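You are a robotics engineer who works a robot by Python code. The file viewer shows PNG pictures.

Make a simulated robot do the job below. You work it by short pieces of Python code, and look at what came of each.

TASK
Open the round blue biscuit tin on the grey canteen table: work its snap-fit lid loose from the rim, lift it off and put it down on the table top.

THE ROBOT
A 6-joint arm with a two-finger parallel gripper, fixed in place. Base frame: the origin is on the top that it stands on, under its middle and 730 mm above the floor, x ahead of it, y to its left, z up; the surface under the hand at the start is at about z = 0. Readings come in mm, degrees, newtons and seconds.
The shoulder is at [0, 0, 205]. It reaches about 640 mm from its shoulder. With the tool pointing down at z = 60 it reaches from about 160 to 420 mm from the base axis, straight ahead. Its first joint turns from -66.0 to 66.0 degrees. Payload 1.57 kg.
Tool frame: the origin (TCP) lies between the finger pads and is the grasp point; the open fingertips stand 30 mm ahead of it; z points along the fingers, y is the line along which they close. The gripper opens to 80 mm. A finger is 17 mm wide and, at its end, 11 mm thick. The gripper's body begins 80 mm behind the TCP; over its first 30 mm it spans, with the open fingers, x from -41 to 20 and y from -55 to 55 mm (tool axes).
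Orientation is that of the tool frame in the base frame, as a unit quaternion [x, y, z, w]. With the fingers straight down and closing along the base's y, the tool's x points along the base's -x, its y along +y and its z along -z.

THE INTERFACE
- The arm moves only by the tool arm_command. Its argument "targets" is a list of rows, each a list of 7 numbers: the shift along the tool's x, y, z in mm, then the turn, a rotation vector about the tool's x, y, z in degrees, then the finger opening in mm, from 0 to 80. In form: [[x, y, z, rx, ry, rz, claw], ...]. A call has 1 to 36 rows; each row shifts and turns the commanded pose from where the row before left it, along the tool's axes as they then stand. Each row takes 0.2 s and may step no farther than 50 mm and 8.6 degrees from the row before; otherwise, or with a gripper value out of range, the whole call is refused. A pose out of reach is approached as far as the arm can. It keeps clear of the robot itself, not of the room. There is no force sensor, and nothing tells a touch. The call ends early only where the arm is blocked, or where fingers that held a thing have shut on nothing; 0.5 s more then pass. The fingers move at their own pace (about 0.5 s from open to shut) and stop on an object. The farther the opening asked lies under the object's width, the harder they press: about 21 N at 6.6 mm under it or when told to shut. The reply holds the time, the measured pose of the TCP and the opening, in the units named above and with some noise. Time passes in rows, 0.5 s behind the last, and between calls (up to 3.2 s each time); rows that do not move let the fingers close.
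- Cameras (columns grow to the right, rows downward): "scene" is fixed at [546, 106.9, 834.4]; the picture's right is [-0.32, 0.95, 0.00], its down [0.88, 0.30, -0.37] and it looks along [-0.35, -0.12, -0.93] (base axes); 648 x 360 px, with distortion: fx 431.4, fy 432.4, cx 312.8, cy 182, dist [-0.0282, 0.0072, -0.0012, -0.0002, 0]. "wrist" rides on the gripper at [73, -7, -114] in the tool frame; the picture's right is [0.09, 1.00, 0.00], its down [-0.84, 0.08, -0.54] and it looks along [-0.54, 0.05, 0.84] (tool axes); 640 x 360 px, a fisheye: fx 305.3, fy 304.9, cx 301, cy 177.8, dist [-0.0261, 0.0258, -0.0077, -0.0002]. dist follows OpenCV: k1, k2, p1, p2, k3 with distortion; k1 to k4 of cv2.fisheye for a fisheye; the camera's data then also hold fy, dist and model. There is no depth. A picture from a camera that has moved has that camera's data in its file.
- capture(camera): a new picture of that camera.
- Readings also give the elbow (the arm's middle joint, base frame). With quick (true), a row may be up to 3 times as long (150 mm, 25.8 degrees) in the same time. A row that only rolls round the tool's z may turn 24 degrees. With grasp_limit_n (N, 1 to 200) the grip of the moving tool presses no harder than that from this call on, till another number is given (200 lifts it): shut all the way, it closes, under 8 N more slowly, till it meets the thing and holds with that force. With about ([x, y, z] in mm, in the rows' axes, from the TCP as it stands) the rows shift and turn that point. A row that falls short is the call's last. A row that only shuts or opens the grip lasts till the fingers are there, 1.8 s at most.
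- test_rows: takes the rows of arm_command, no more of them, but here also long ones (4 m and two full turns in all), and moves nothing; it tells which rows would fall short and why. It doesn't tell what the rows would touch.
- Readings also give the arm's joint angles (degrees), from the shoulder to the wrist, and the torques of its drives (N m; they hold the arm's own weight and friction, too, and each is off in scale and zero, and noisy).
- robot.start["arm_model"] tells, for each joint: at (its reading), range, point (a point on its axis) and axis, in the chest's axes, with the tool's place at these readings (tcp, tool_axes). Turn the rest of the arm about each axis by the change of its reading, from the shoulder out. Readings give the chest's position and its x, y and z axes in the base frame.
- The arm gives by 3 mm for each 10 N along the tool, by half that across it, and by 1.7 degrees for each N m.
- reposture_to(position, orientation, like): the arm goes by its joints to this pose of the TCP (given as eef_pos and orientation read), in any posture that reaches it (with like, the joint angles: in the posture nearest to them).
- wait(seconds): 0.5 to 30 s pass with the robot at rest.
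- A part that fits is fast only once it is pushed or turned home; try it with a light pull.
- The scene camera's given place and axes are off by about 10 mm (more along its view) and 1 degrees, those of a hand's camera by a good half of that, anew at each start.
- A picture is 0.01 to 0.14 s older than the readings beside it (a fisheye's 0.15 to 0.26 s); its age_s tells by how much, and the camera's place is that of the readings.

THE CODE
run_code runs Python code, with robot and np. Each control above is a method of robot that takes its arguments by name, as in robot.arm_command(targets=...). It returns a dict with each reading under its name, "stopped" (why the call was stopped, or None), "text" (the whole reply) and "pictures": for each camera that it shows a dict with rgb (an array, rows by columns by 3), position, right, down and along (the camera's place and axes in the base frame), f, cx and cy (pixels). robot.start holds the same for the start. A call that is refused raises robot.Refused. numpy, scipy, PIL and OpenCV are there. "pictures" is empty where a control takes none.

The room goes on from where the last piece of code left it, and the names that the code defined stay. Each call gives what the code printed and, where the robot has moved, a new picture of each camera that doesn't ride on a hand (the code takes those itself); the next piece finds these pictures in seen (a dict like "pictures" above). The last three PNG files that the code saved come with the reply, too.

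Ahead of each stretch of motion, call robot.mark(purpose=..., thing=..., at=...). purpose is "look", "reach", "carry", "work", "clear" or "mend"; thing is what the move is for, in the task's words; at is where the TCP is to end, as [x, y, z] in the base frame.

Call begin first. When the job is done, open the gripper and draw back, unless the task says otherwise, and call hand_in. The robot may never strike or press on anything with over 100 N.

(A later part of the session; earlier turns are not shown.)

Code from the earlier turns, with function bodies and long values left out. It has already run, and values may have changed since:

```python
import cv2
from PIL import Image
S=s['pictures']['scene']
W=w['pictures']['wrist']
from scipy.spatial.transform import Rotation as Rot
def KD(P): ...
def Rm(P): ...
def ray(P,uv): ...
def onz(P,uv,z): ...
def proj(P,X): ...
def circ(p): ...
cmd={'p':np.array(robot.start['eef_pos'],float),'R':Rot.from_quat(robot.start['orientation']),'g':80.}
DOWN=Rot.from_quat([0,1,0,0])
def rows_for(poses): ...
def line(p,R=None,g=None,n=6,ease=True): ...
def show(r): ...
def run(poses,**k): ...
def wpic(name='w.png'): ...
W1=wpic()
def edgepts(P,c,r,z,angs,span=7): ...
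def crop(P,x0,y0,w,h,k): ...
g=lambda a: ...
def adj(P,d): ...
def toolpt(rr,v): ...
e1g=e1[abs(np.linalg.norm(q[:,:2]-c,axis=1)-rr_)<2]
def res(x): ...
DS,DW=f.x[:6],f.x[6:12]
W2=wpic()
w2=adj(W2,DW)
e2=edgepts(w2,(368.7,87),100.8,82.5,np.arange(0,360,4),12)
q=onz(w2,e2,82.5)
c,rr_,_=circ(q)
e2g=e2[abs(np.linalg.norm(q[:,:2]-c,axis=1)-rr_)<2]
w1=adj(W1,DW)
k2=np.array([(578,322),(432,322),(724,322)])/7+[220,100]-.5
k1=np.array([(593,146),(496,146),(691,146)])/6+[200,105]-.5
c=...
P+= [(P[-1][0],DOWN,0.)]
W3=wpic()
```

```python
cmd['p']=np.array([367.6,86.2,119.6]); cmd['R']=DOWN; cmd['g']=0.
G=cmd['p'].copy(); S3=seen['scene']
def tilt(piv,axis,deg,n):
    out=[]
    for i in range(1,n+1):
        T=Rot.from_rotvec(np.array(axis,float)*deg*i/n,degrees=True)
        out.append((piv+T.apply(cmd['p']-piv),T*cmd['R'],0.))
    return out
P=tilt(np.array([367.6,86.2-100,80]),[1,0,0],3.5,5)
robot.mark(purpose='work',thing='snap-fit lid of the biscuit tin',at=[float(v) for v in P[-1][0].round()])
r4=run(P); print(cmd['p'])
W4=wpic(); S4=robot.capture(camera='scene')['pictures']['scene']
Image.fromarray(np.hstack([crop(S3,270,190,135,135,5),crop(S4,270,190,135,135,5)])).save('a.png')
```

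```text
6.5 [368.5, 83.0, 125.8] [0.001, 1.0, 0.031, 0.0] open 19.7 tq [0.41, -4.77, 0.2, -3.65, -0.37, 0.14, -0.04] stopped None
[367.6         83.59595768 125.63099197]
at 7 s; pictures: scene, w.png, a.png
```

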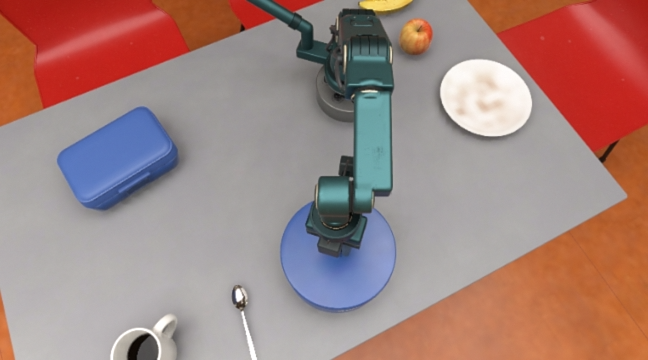

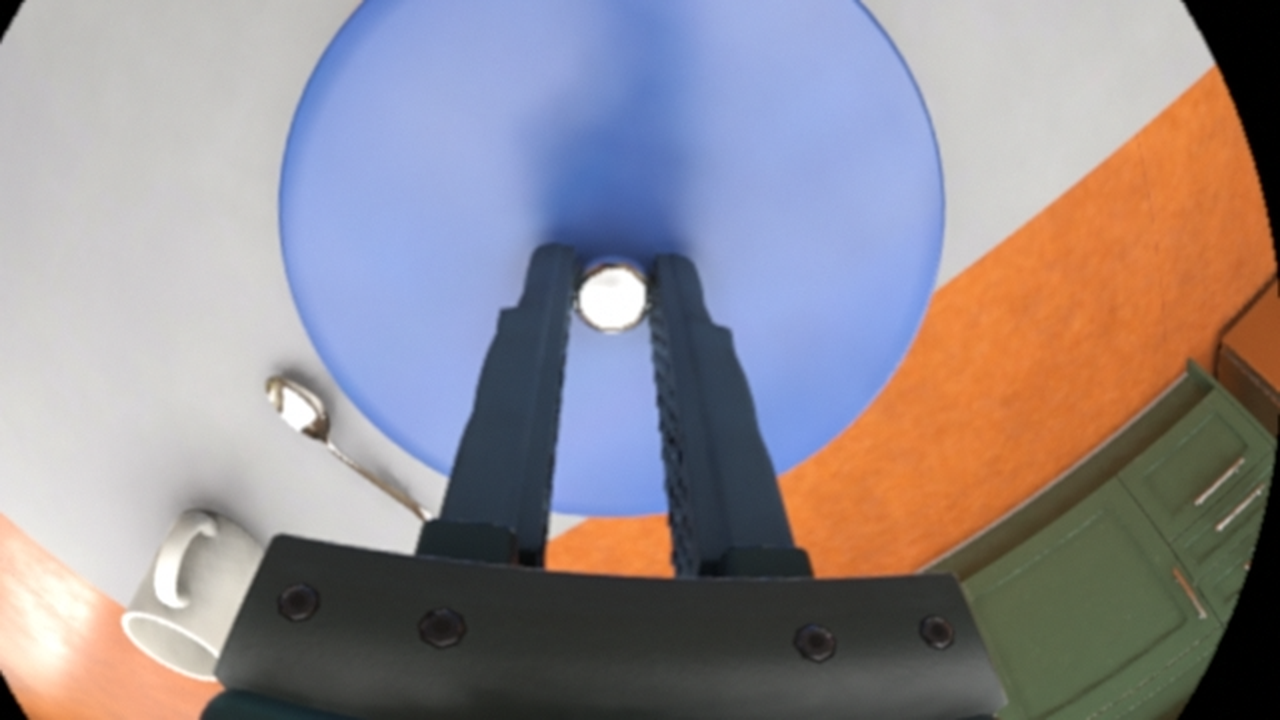

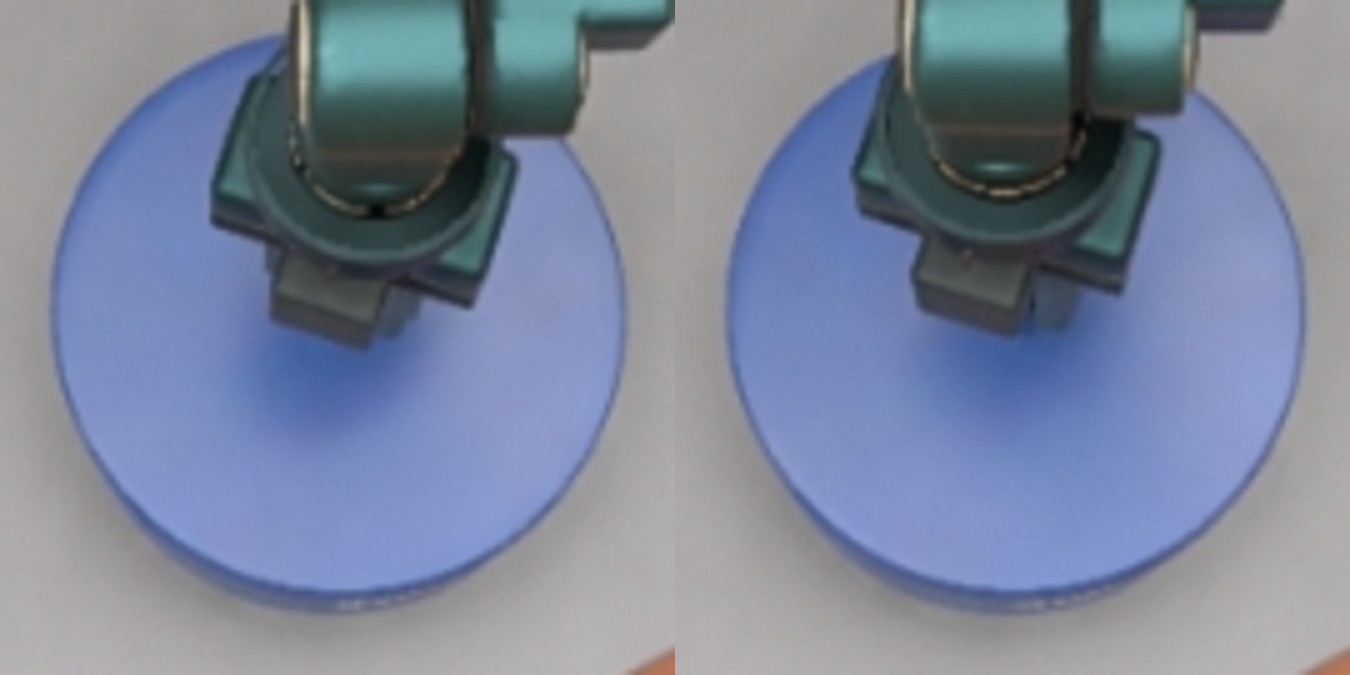

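```python
P=line([367.6,86.2,132],DOWN,0,n=4,ease=False)
P+=[(np.array([367.6,86.2,z]),DOWN,0.) for z in (136,142,150,156)]
robot.mark(purpose='work',thing='snap-fit lid of the biscuit tin',at=[368,86,156])
r5=run(P)
W5=wpic(); S5=robot.capture(camera='scene')['pictures']['scene']
Image.fromarray(np.hstack([crop(S3,270,190,135,135,5),crop(S5,270,190,135,135,5)])).save('a.png')
s=adj(S,DS)
print('box foot',onz(s,[(178,160),(140,186),(103,209)],0).round(),'top',onz(s,[(174,148),(146,108),(138,108)],55).round())
print('spoon',onz(s,[(239,285),(232,297)],3).round(),'mug',onz(s,[(172,314)],60).round())
```

```text
8.6 [368.9, 85.8, 155.4] [0.0, 1.0, 0.002, 0.0] open 19.7 tq [0.1, -5.06, 0.11, -3.73, -0.53, 0.11, 0.0] stopped None
box foot [[ 274. -291.    0.]
 [ 353. -341.    0.]
 [ 422. -390.    0.]] top [[ 271. -284.   55.]
 [ 205. -380.   55.]
 [ 211. -396.   55.]]
spoon [[474. -70.   3.]
 [499. -74.   3.]] mug [[ 561. -149.   60.]]
at 9 s; pictures: scene, w.png, a.png
```

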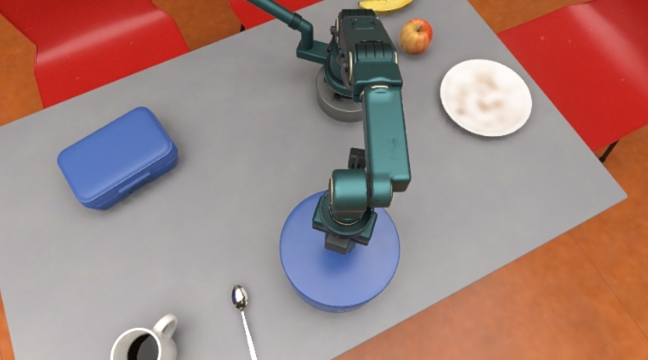

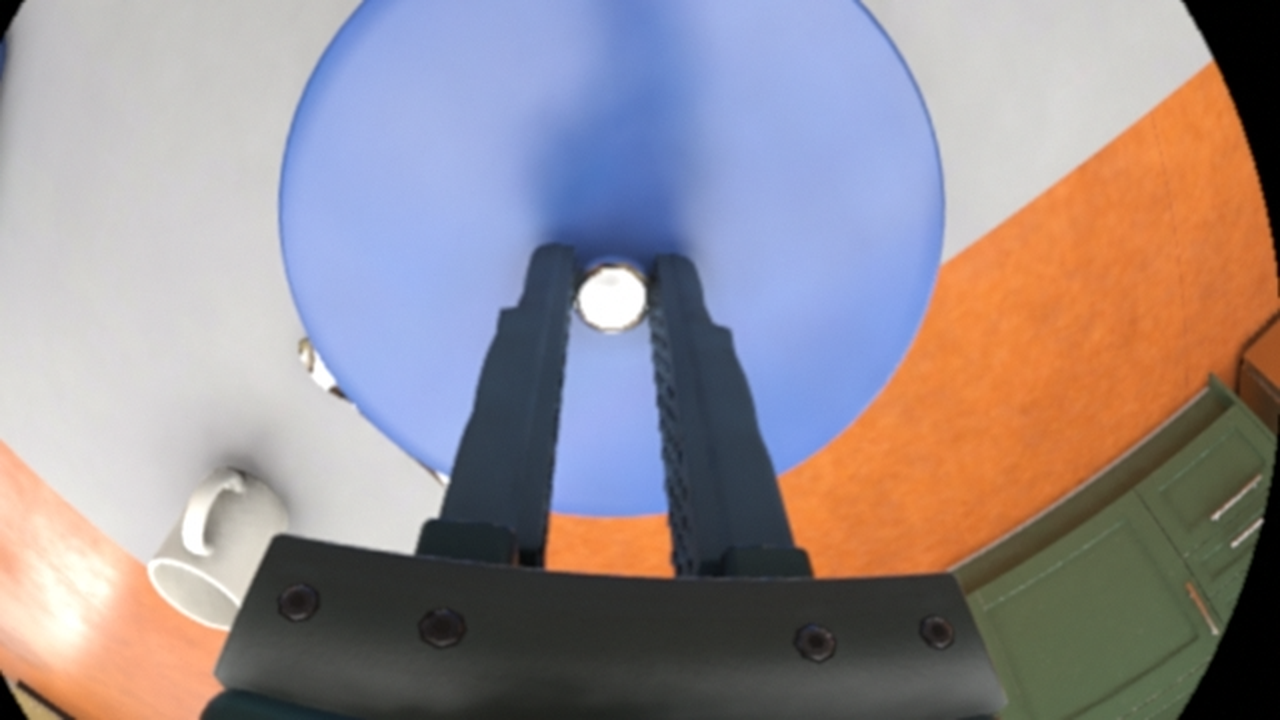

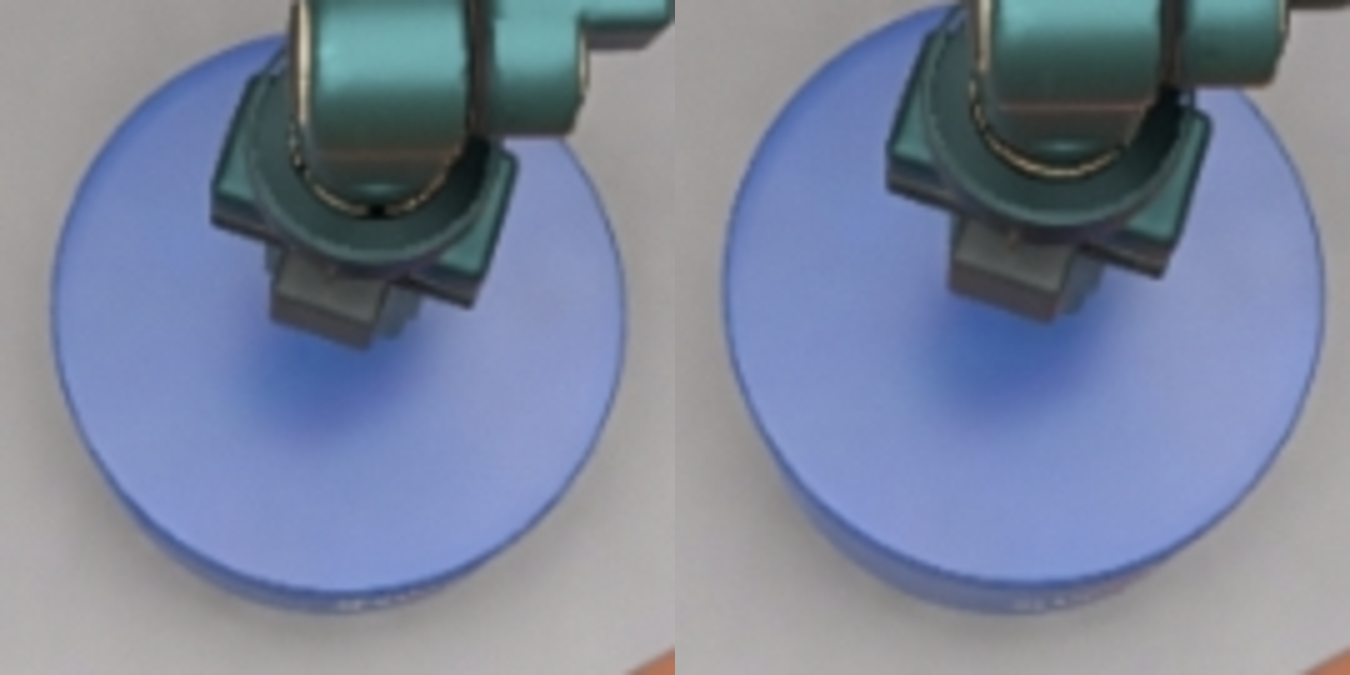

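```python
A=cmd['p'].copy(); B=np.array([265,-137,80.])
fr=[.03,.12,.26,.42,.58,.73,.85,.94,.985,1,1,1,1]; zs=[161,165,167,167,167,166,163,153,136,116,98,86,80]
P=[(np.r_[A[:2]+(B[:2]-A[:2])*t,z],DOWN,0.) for t,z in zip(fr,zs)]
print(robot.test_rows(targets=rows_for(P+[(np.array([265,-137,40.]),DOWN,0.)]))['text'])
robot.mark(purpose='carry',thing='lid of the biscuit tin',at=[265,-137,80])
r6=run(P)
W6=wpic(); S6=robot.capture(camera='scene')['pictures']['scene']
Image.fromarray(crop(S6,170,110,240,210,5)).save('a.png')
Image.fromarray(g(crop(W,325,65,140,120,8))).save('b.png')
```

```text
every row is in reach
11.7 [266.4, -136.8, 80.1] [0.001, 1.0, -0.002, -0.001] open 19.7 tq [0.05, -3.77, 0.1, -2.54, -0.42, -0.11, 0.01] stopped None
at 12 s; pictures: scene, w.png, a.png, b.png
```

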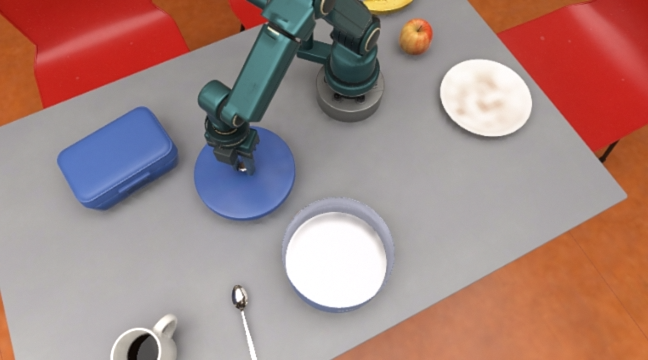

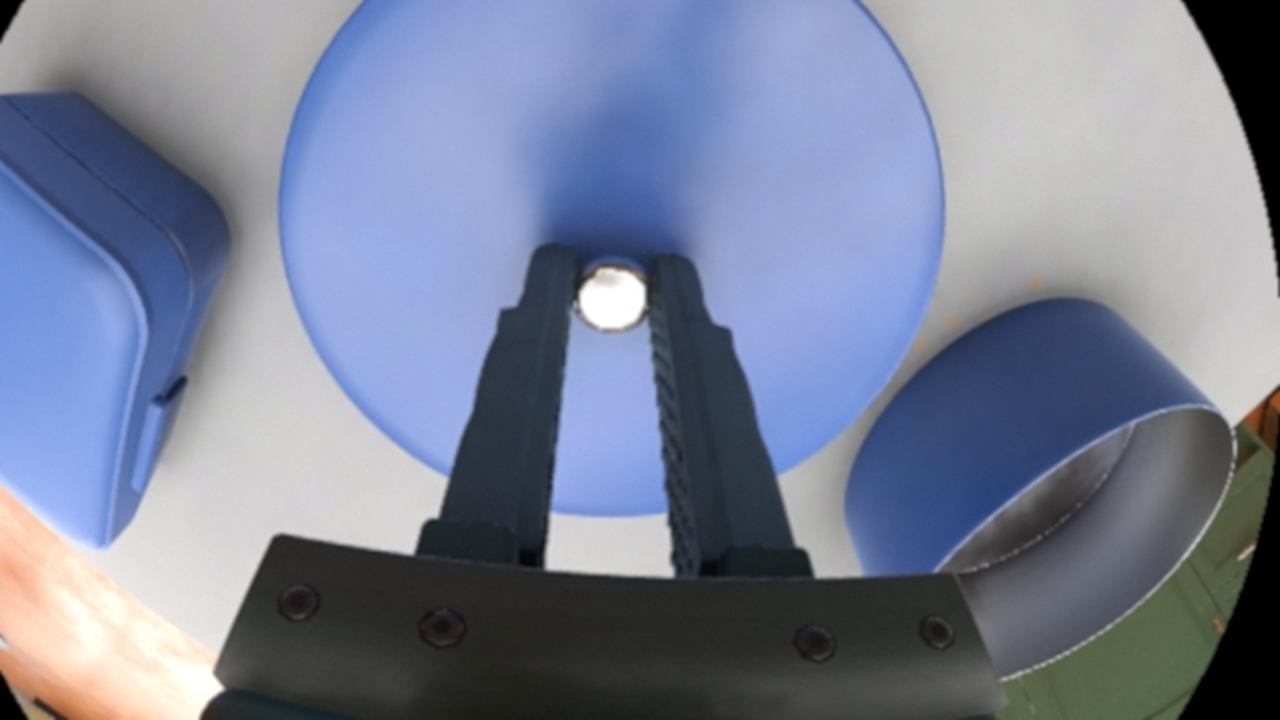

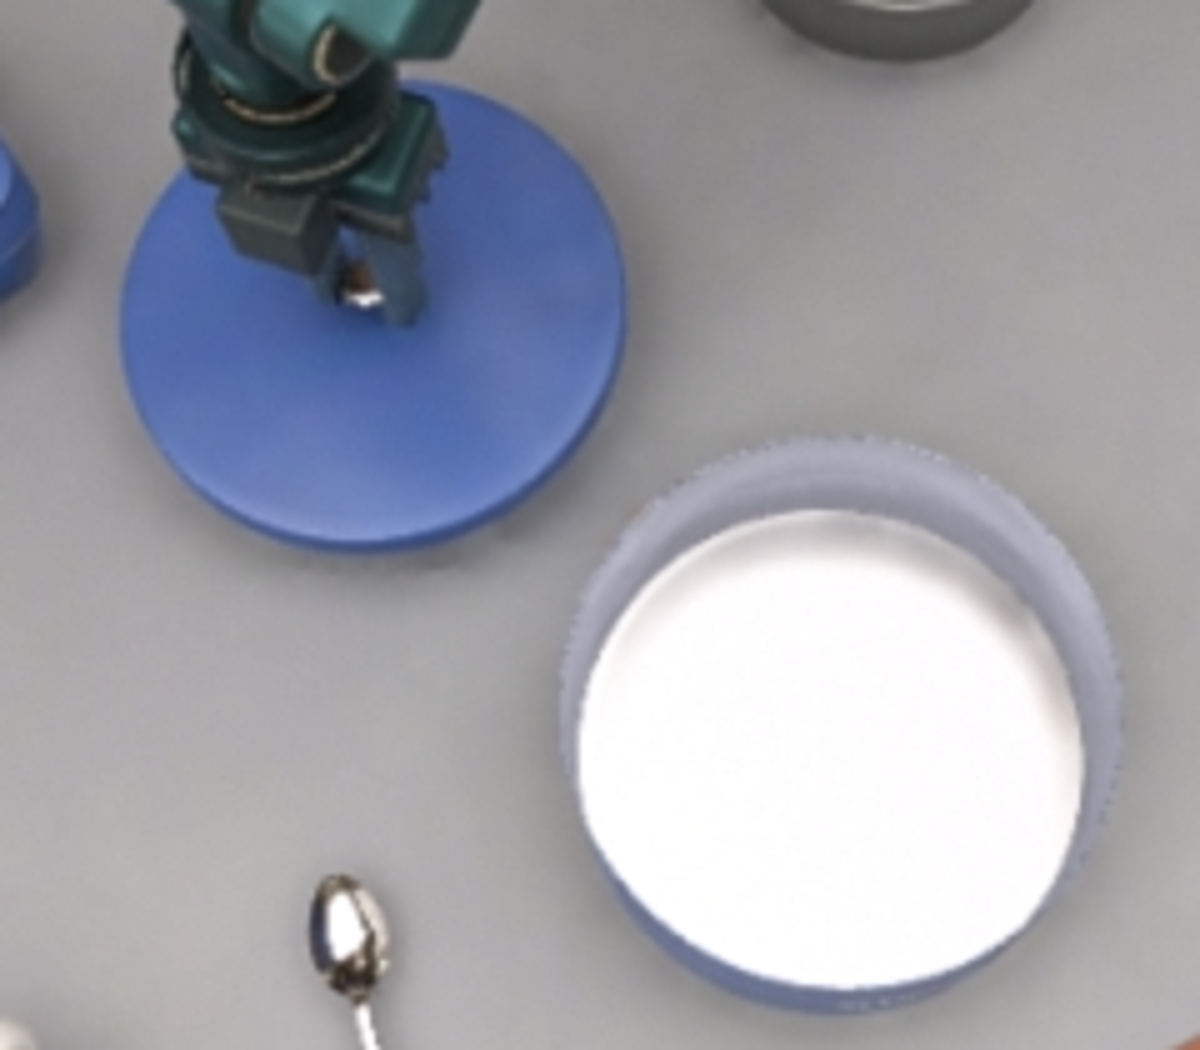

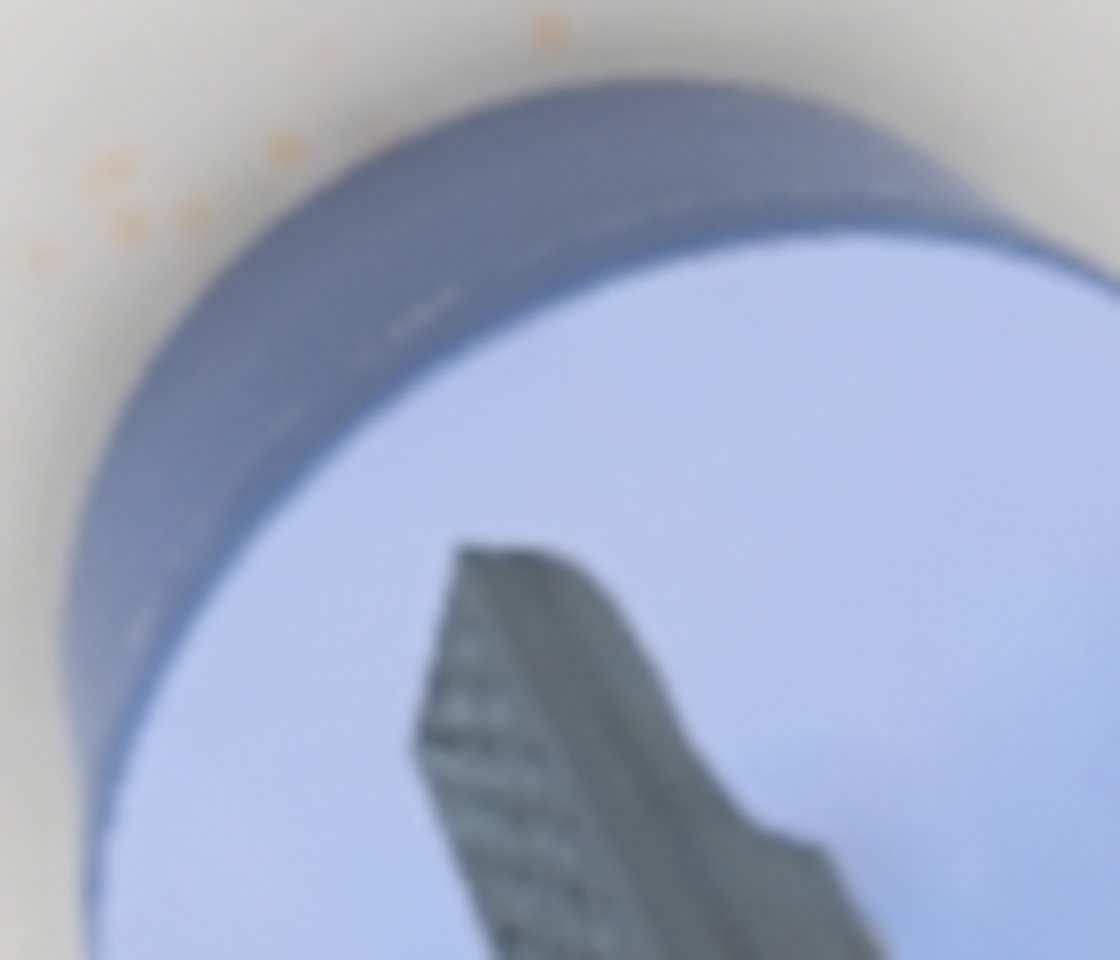

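```python
w0=adj(W,DW)
def cylz(P,uv,c,R):
    out=[]
    for d in ray(P,uv):
        o=P['position'][:2]-c; a=d[:2]@d[:2]; b=2*o@d[:2]; cc=o@o-R*R
        t=(-b-np.sqrt(b*b-4*a*cc))/(2*a); out.append(P['position'][2]+t*d[2])
    return np.round(out,1)
cv=lambda L:np.array(L)/8+[325,65]-.5
c=np.array([368.7,87.06])
print('seam',cylz(w0,cv([(425,313),(685,200),(290,417),(545,247)]),c,100.8))
print('top',cylz(w0,cv([(470,345),(700,252),(330,445),(570,293)]),c,100.8))
print('foot',cylz(w0,cv([(340,178),(640,77),(200,300),(480,108)]),c,99.5))
cv2_=lambda L:np.array(L)/5+[170,110]-.5
print('scene low',cylz(s,cv2_([(470,529),(540,478),(400,549)]),np.array([266.5,-136.5]),100.8),'top',cylz(s,cv2_([(463,515),(531,466),(395,535)]),np.array([266.5,-136.5]),100.8))
```

```text
seam [67.4 64.9 66.2 66.5]
top [83.4 84.1 82.1 83.3]
foot [ 1.2 -0.7  1.3 -0.1]
scene low [38.4 46.2 38.1] top [56.7 65.  55.8]
at 12 s; pictures: none, as the robot has not moved
```

```python
robot.mark(purpose='carry',thing='lid of the biscuit tin',at=[265,-137,52])
P=[(np.array([265,-137,z]),DOWN,0.) for z in (74,66,60,56,53.5,51.8)]
r7=run(P)
W7=wpic(); S7=robot.capture(camera='scene')['pictures']['scene']
Image.fromarray(crop(S7,170,110,240,210,5)).save('a.png')
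```

```text
13.1 [266.9, -136.4, 51.2] [0.001, 1.0, -0.002, -0.002] open 19.7 tq [0.18, -3.77, -0.03, -2.37, -0.39, -0.13, -0.03] stopped None
at 13 s; pictures: scene, w.png, a.png
```

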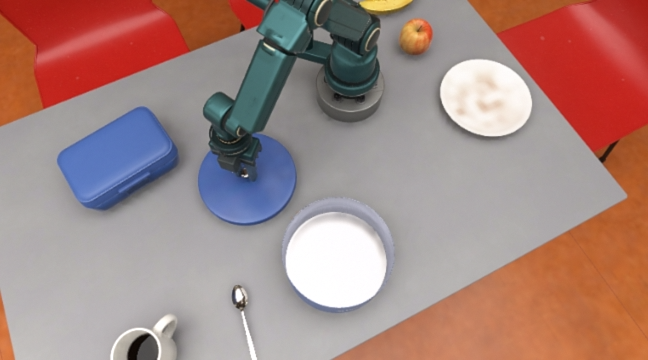

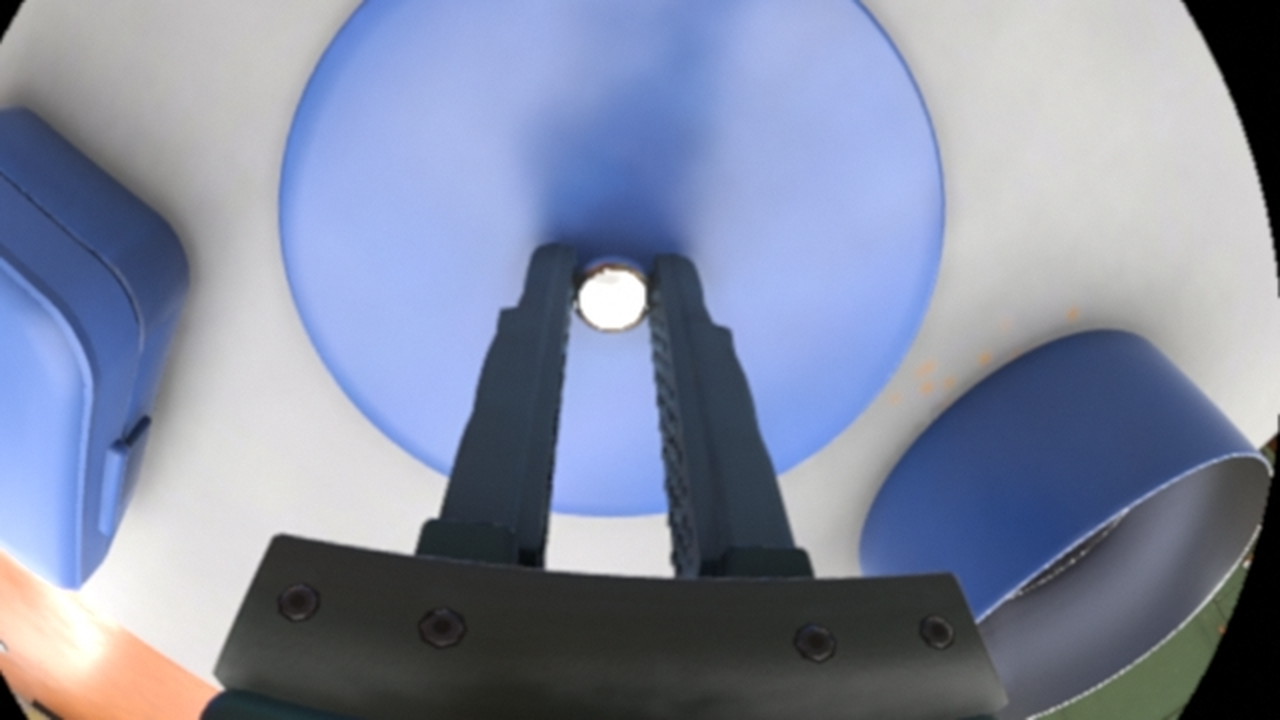

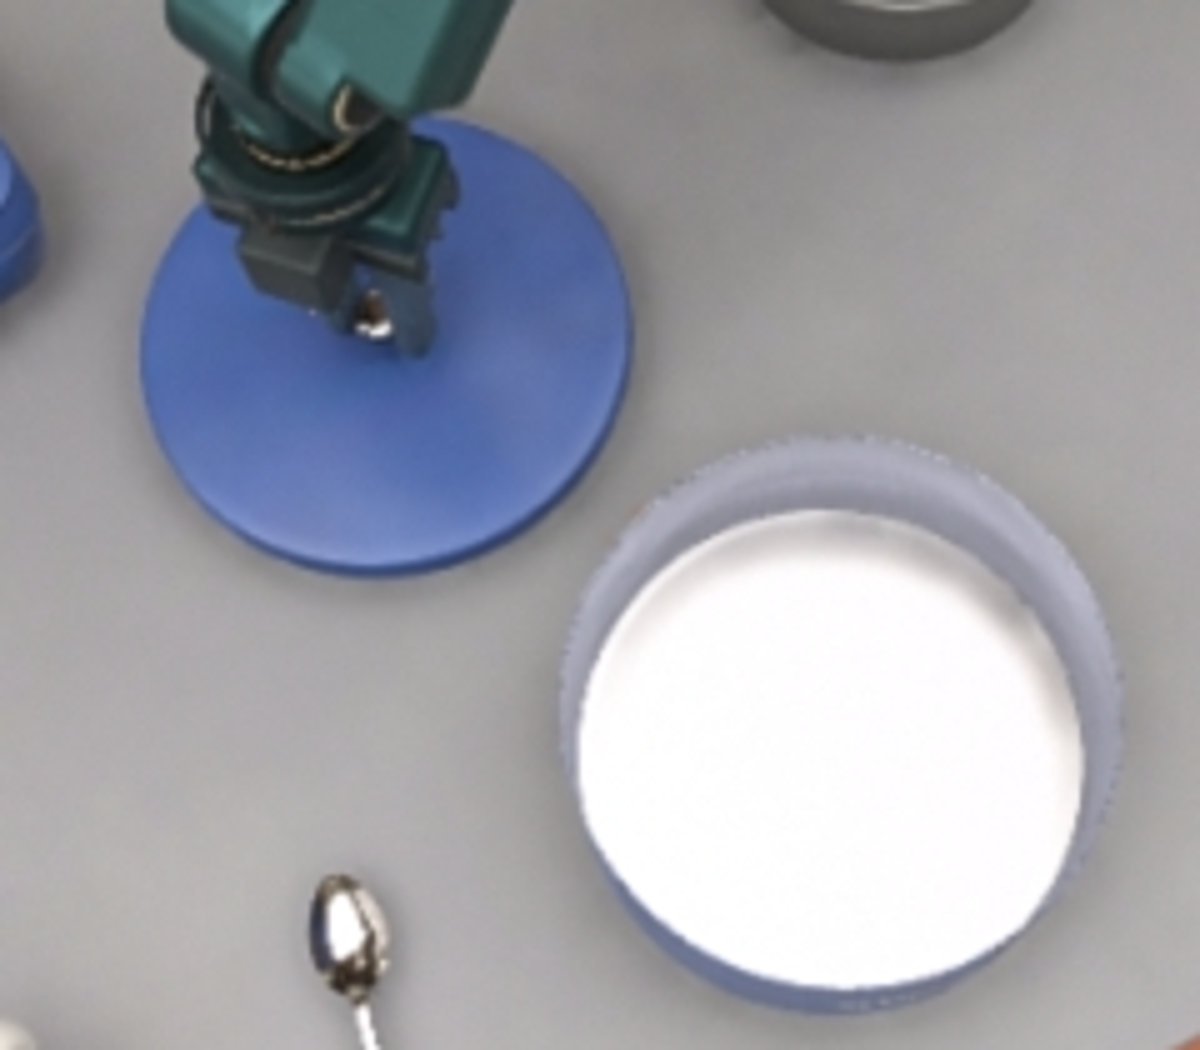

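```python
robot.mark(purpose='carry',thing='lid of the biscuit tin',at=[265,-137,49])
r8=run([(np.array([265,-137,z]),DOWN,0.) for z in (50.5,49.3)])
```

```text
14.0 [265.3, -137.1, 50.0] [0.001, 1.0, -0.002, -0.001] open 19.7 tq [0.87, -3.87, -0.01, -2.92, -0.36, 0.13, -0.05] stopped None
at 14 s; pictures: scene
```

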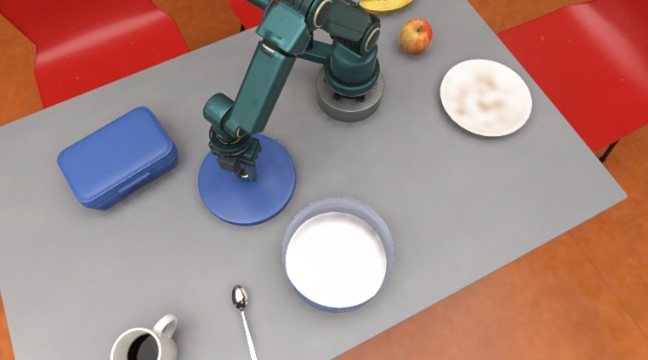

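```python
W8=wpic()
ref=adj(W2,DW)
for n,Pp in (('2',W2),('3',W3),('4',W4),('5',W5),('6',W6),('7',W7),('8',W8)):
    Q=dict(ref); Q['rgb']=Pp['rgb']
    e=edgepts(Q,(368.5,85.5),101,82.5,np.r_[np.arange(30,125,2),np.arange(235,330,2),-6,-3,0,3,6],8)
    q=onz(Q,e,82.5); c_,r_,_=circ(q); q=q[abs(np.linalg.norm(q[:,:2]-c_,axis=1)-r_)<1.5]
    print(n,circ(q),len(q))
def shift(Pa,Pb,x,y,w,h):
    a=cv2.cvtColor(Pa['rgb'],cv2.COLOR_RGB2GRAY).astype(np.float32); b=cv2.cvtColor(Pb['rgb'],cv2.COLOR_RGB2GRAY).astype(np.float32)
    M=np.array([[1,0,x],[0,1,y]],np.float32)
    _,M=cv2.findTransformECC(a[y:y+h,x:x+w],b,M,cv2.MOTION_TRANSLATION); return M[:,2]-[x,y]
w7=adj(W7,DW)
for box,z in (((520,150,60,40),0),((425,230,30,50),0),((60,100,45,60),5),((45,195,40,50),40)):
    u=np.array([box[0]+box[2]/2,box[1]+box[3]/2]); X=onz(w7,[u],z)
    print(shift(W7,W8,*box).round(2),'2.5 down:',(proj(w7,X+[0,0,2.5])[0]-u).round(2),'-1x:',(proj(w7,X+[1,0,0])[0]-u).round(2),'-1y',(proj(w7,X+[0,1,0])[0]-u).round(2))
print(r7['joint angles'],r8['joint angles'],W7['position'],W8['position'])
```

```text
2 (array([368. ,  84.3]), np.float64(100.9), np.float64(0.27)) 79
3 (array([368.2,  85.1]), np.float64(101.3), np.float64(0.23)) 90
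4 (array([368.2,  86.4]), np.float64(101.3), np.float64(0.19)) 93
5 (array([368.2,  86.3]), np.float64(101.3), np.float64(0.17)) 93
6 (array([368. ,  86.3]), np.float64(101.3), np.float64(0.15)) 88
7 (array([368. ,  86.3]), np.float64(101.3), np.float64(0.15)) 94
8 (array([368. ,  86.3]), np.float64(101.3), np.float64(0.14)) 94
[2.87 2.6 ] 2.5 down: [1.61 1.57] -1x: [-0.49  1.02] -1y [0.66 0.14]
[1.03 4.03] 2.5 down: [0.88 2.  ] -1x: [-0.38  0.76] -1y [ 0.97 -0.02]
[-2.8   3.09] 2.5 down: [-1.89  1.44] -1x: [0.3  1.22] -1y [ 1. -0.]
[-2.76  3.65] 2.5 down: [-1.66  2.07] -1x: [0.46 0.99] -1y [0.91 0.17]
[19.4, 32.5, 0.0, 101.7, -0.2, 45.9, -19.2] [19.6, 33.0, 0.0, 101.8, -0.2, 45.3, -19.3] [ 192.2 -143.6  164.9] [ 193.9 -144.3  163. ]
at 14 s; pictures: w.png
```

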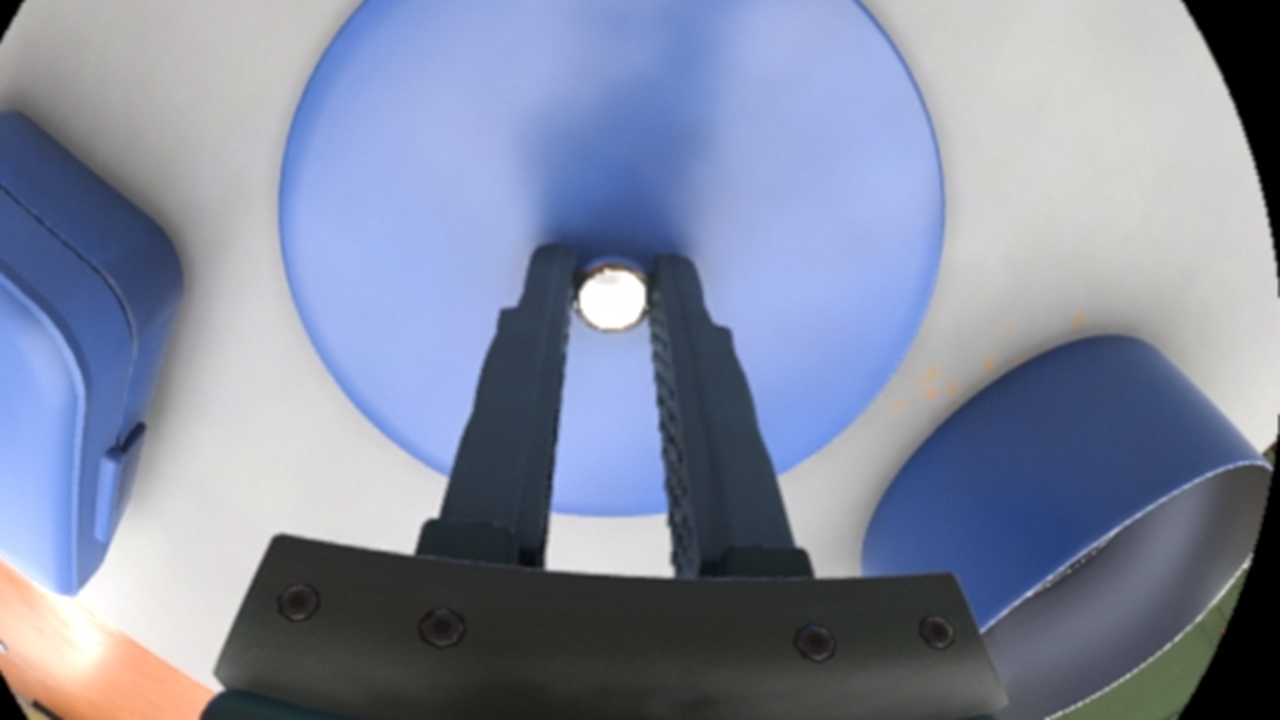

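```python
robot.mark(purpose='carry',thing='lid of the biscuit tin',at=[265,-137,46])
r9=run([(np.array([265,-137,z]),DOWN,0.) for z in (47.5,46.3)])
W9=wpic()
for box in ((520,150,60,40),(425,230,30,50),(60,100,45,60),(45,195,40,50)): print(shift(W8,W9,*box).round(2))
print(r9['joint angles'])
```

```text
14.6 [265.8, -138.6, 48.3] [0.001, 1.0, -0.002, -0.001] open 19.7 tq [-0.87, -3.08, 0.19, -1.25, -0.07, 0.06, 0.02] stopped None
[1.25 0.2 ]
[1.11 0.71]
[-0.2   0.59]
[-0.31  1.17]
[19.6, 33.1, 0.0, 101.9, -0.1, 45.0, -19.4]
at 15 s; pictures: scene, w.png
```

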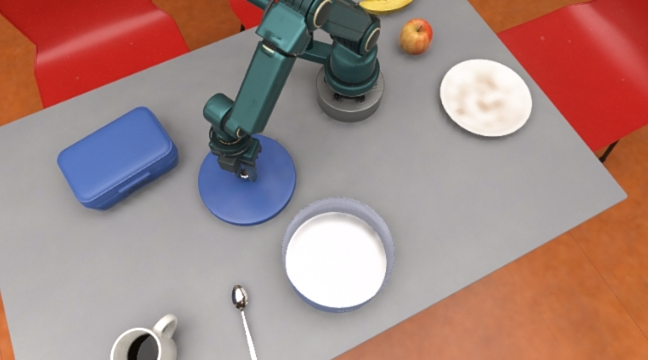

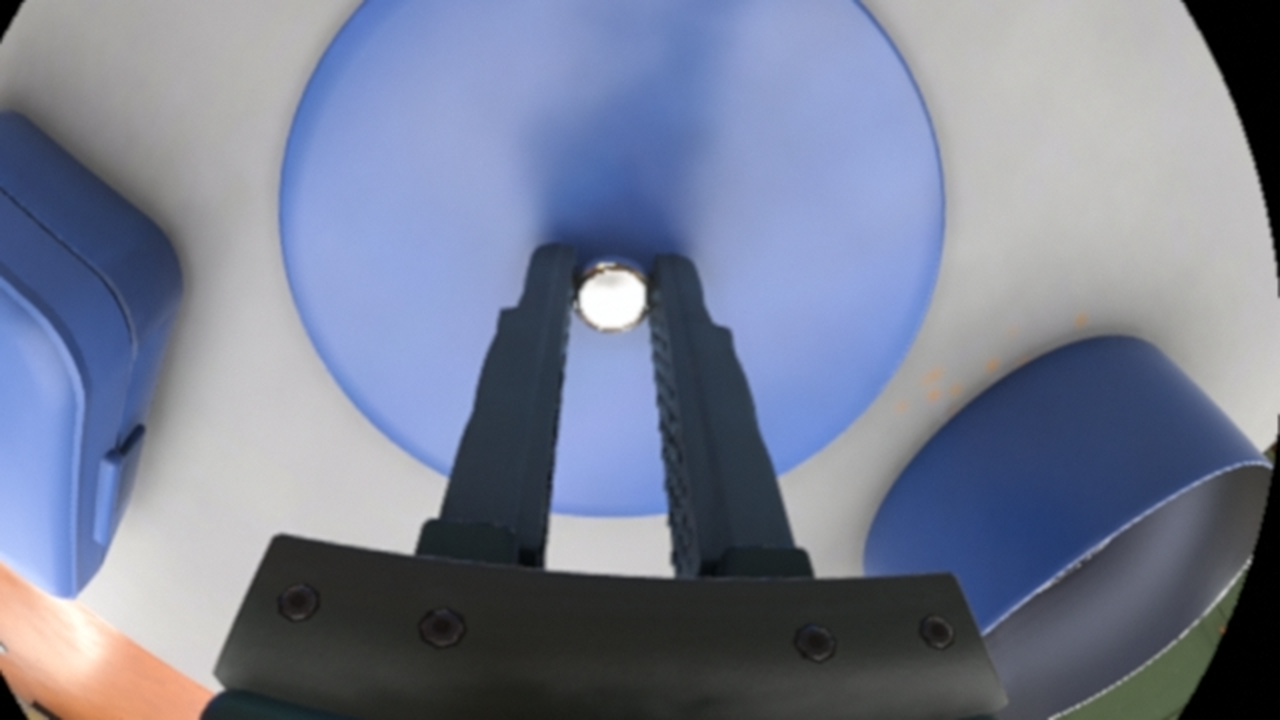

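```python
robot.mark(purpose='clear',thing='lid of the biscuit tin',at=[265,-137,180])
P=[(np.array([265,-137,z]),DOWN,o) for z,o in ((48.5,40.),(50,55.),(58,70.),(80,80.),(115,80.),(150,80.),(172,80.),(180,80.))]
r10=run(P)
W10=wpic(); S10=robot.capture(camera='scene')['pictures']['scene']
Image.fromarray(np.vstack([S['rgb'],S10['rgb']])).resize((972,1080),Image.LANCZOS).save('a.png')
```

```text
16.7 [264.4, -136.5, 180.9] [0.001, 1.0, -0.001, 0.0] open 79.6 tq [0.2, -3.38, 0.16, -3.3, -0.48, 0.12, 0.02] stopped None
at 17 s; pictures: scene, w.png, a.png
```

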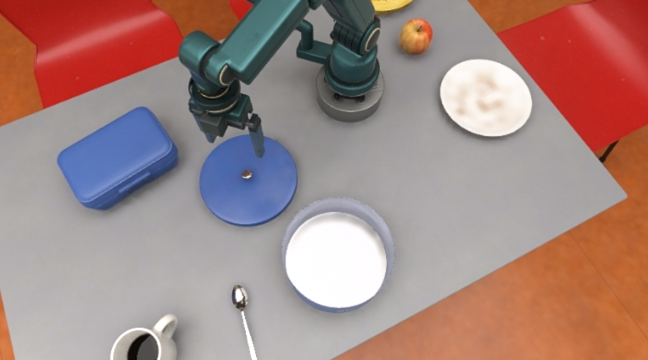

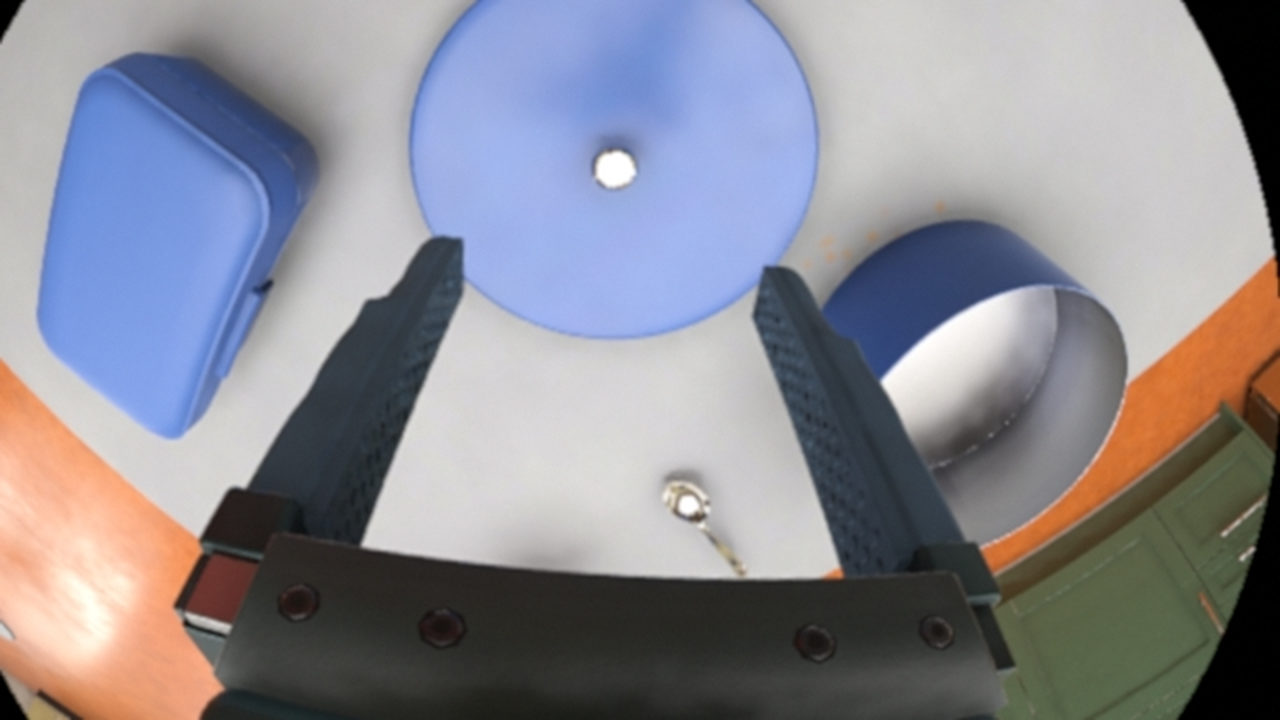

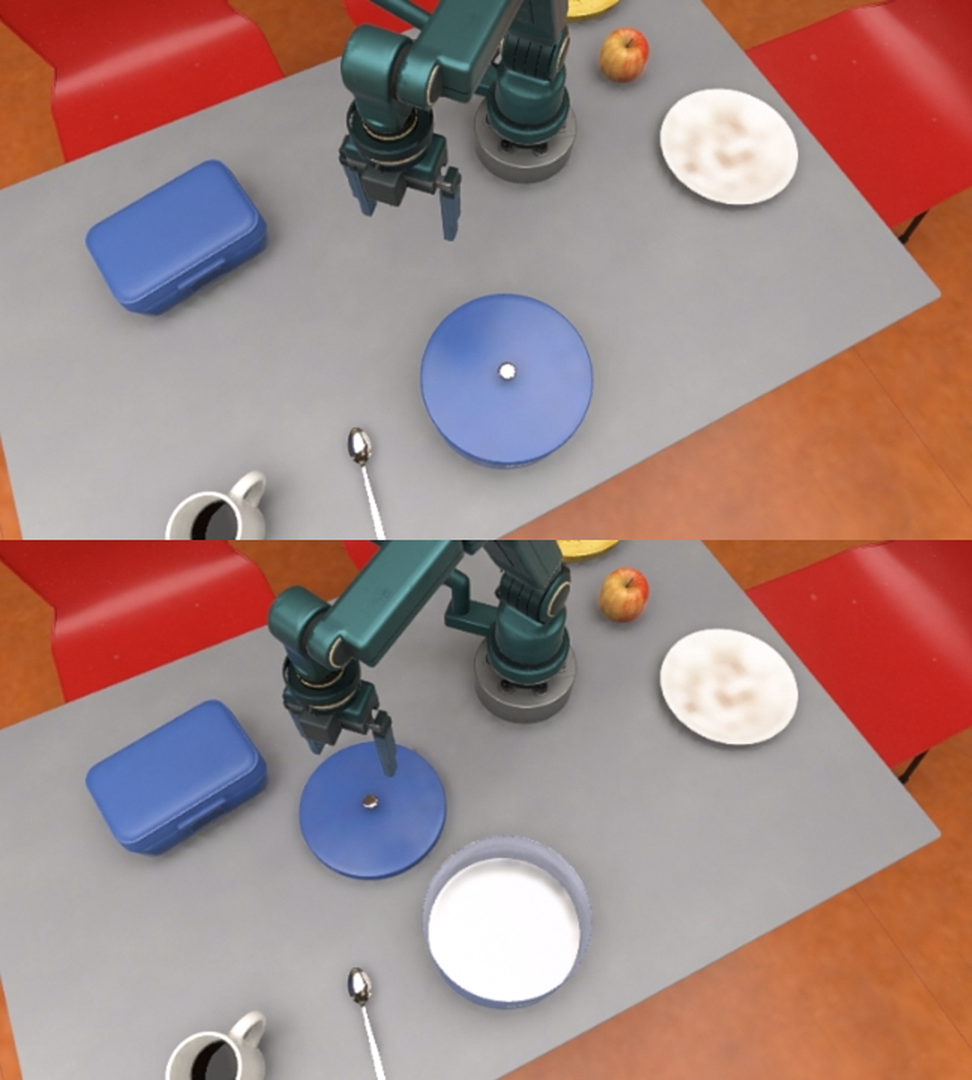

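Request:
hand_in()

```text
Handed in.
```

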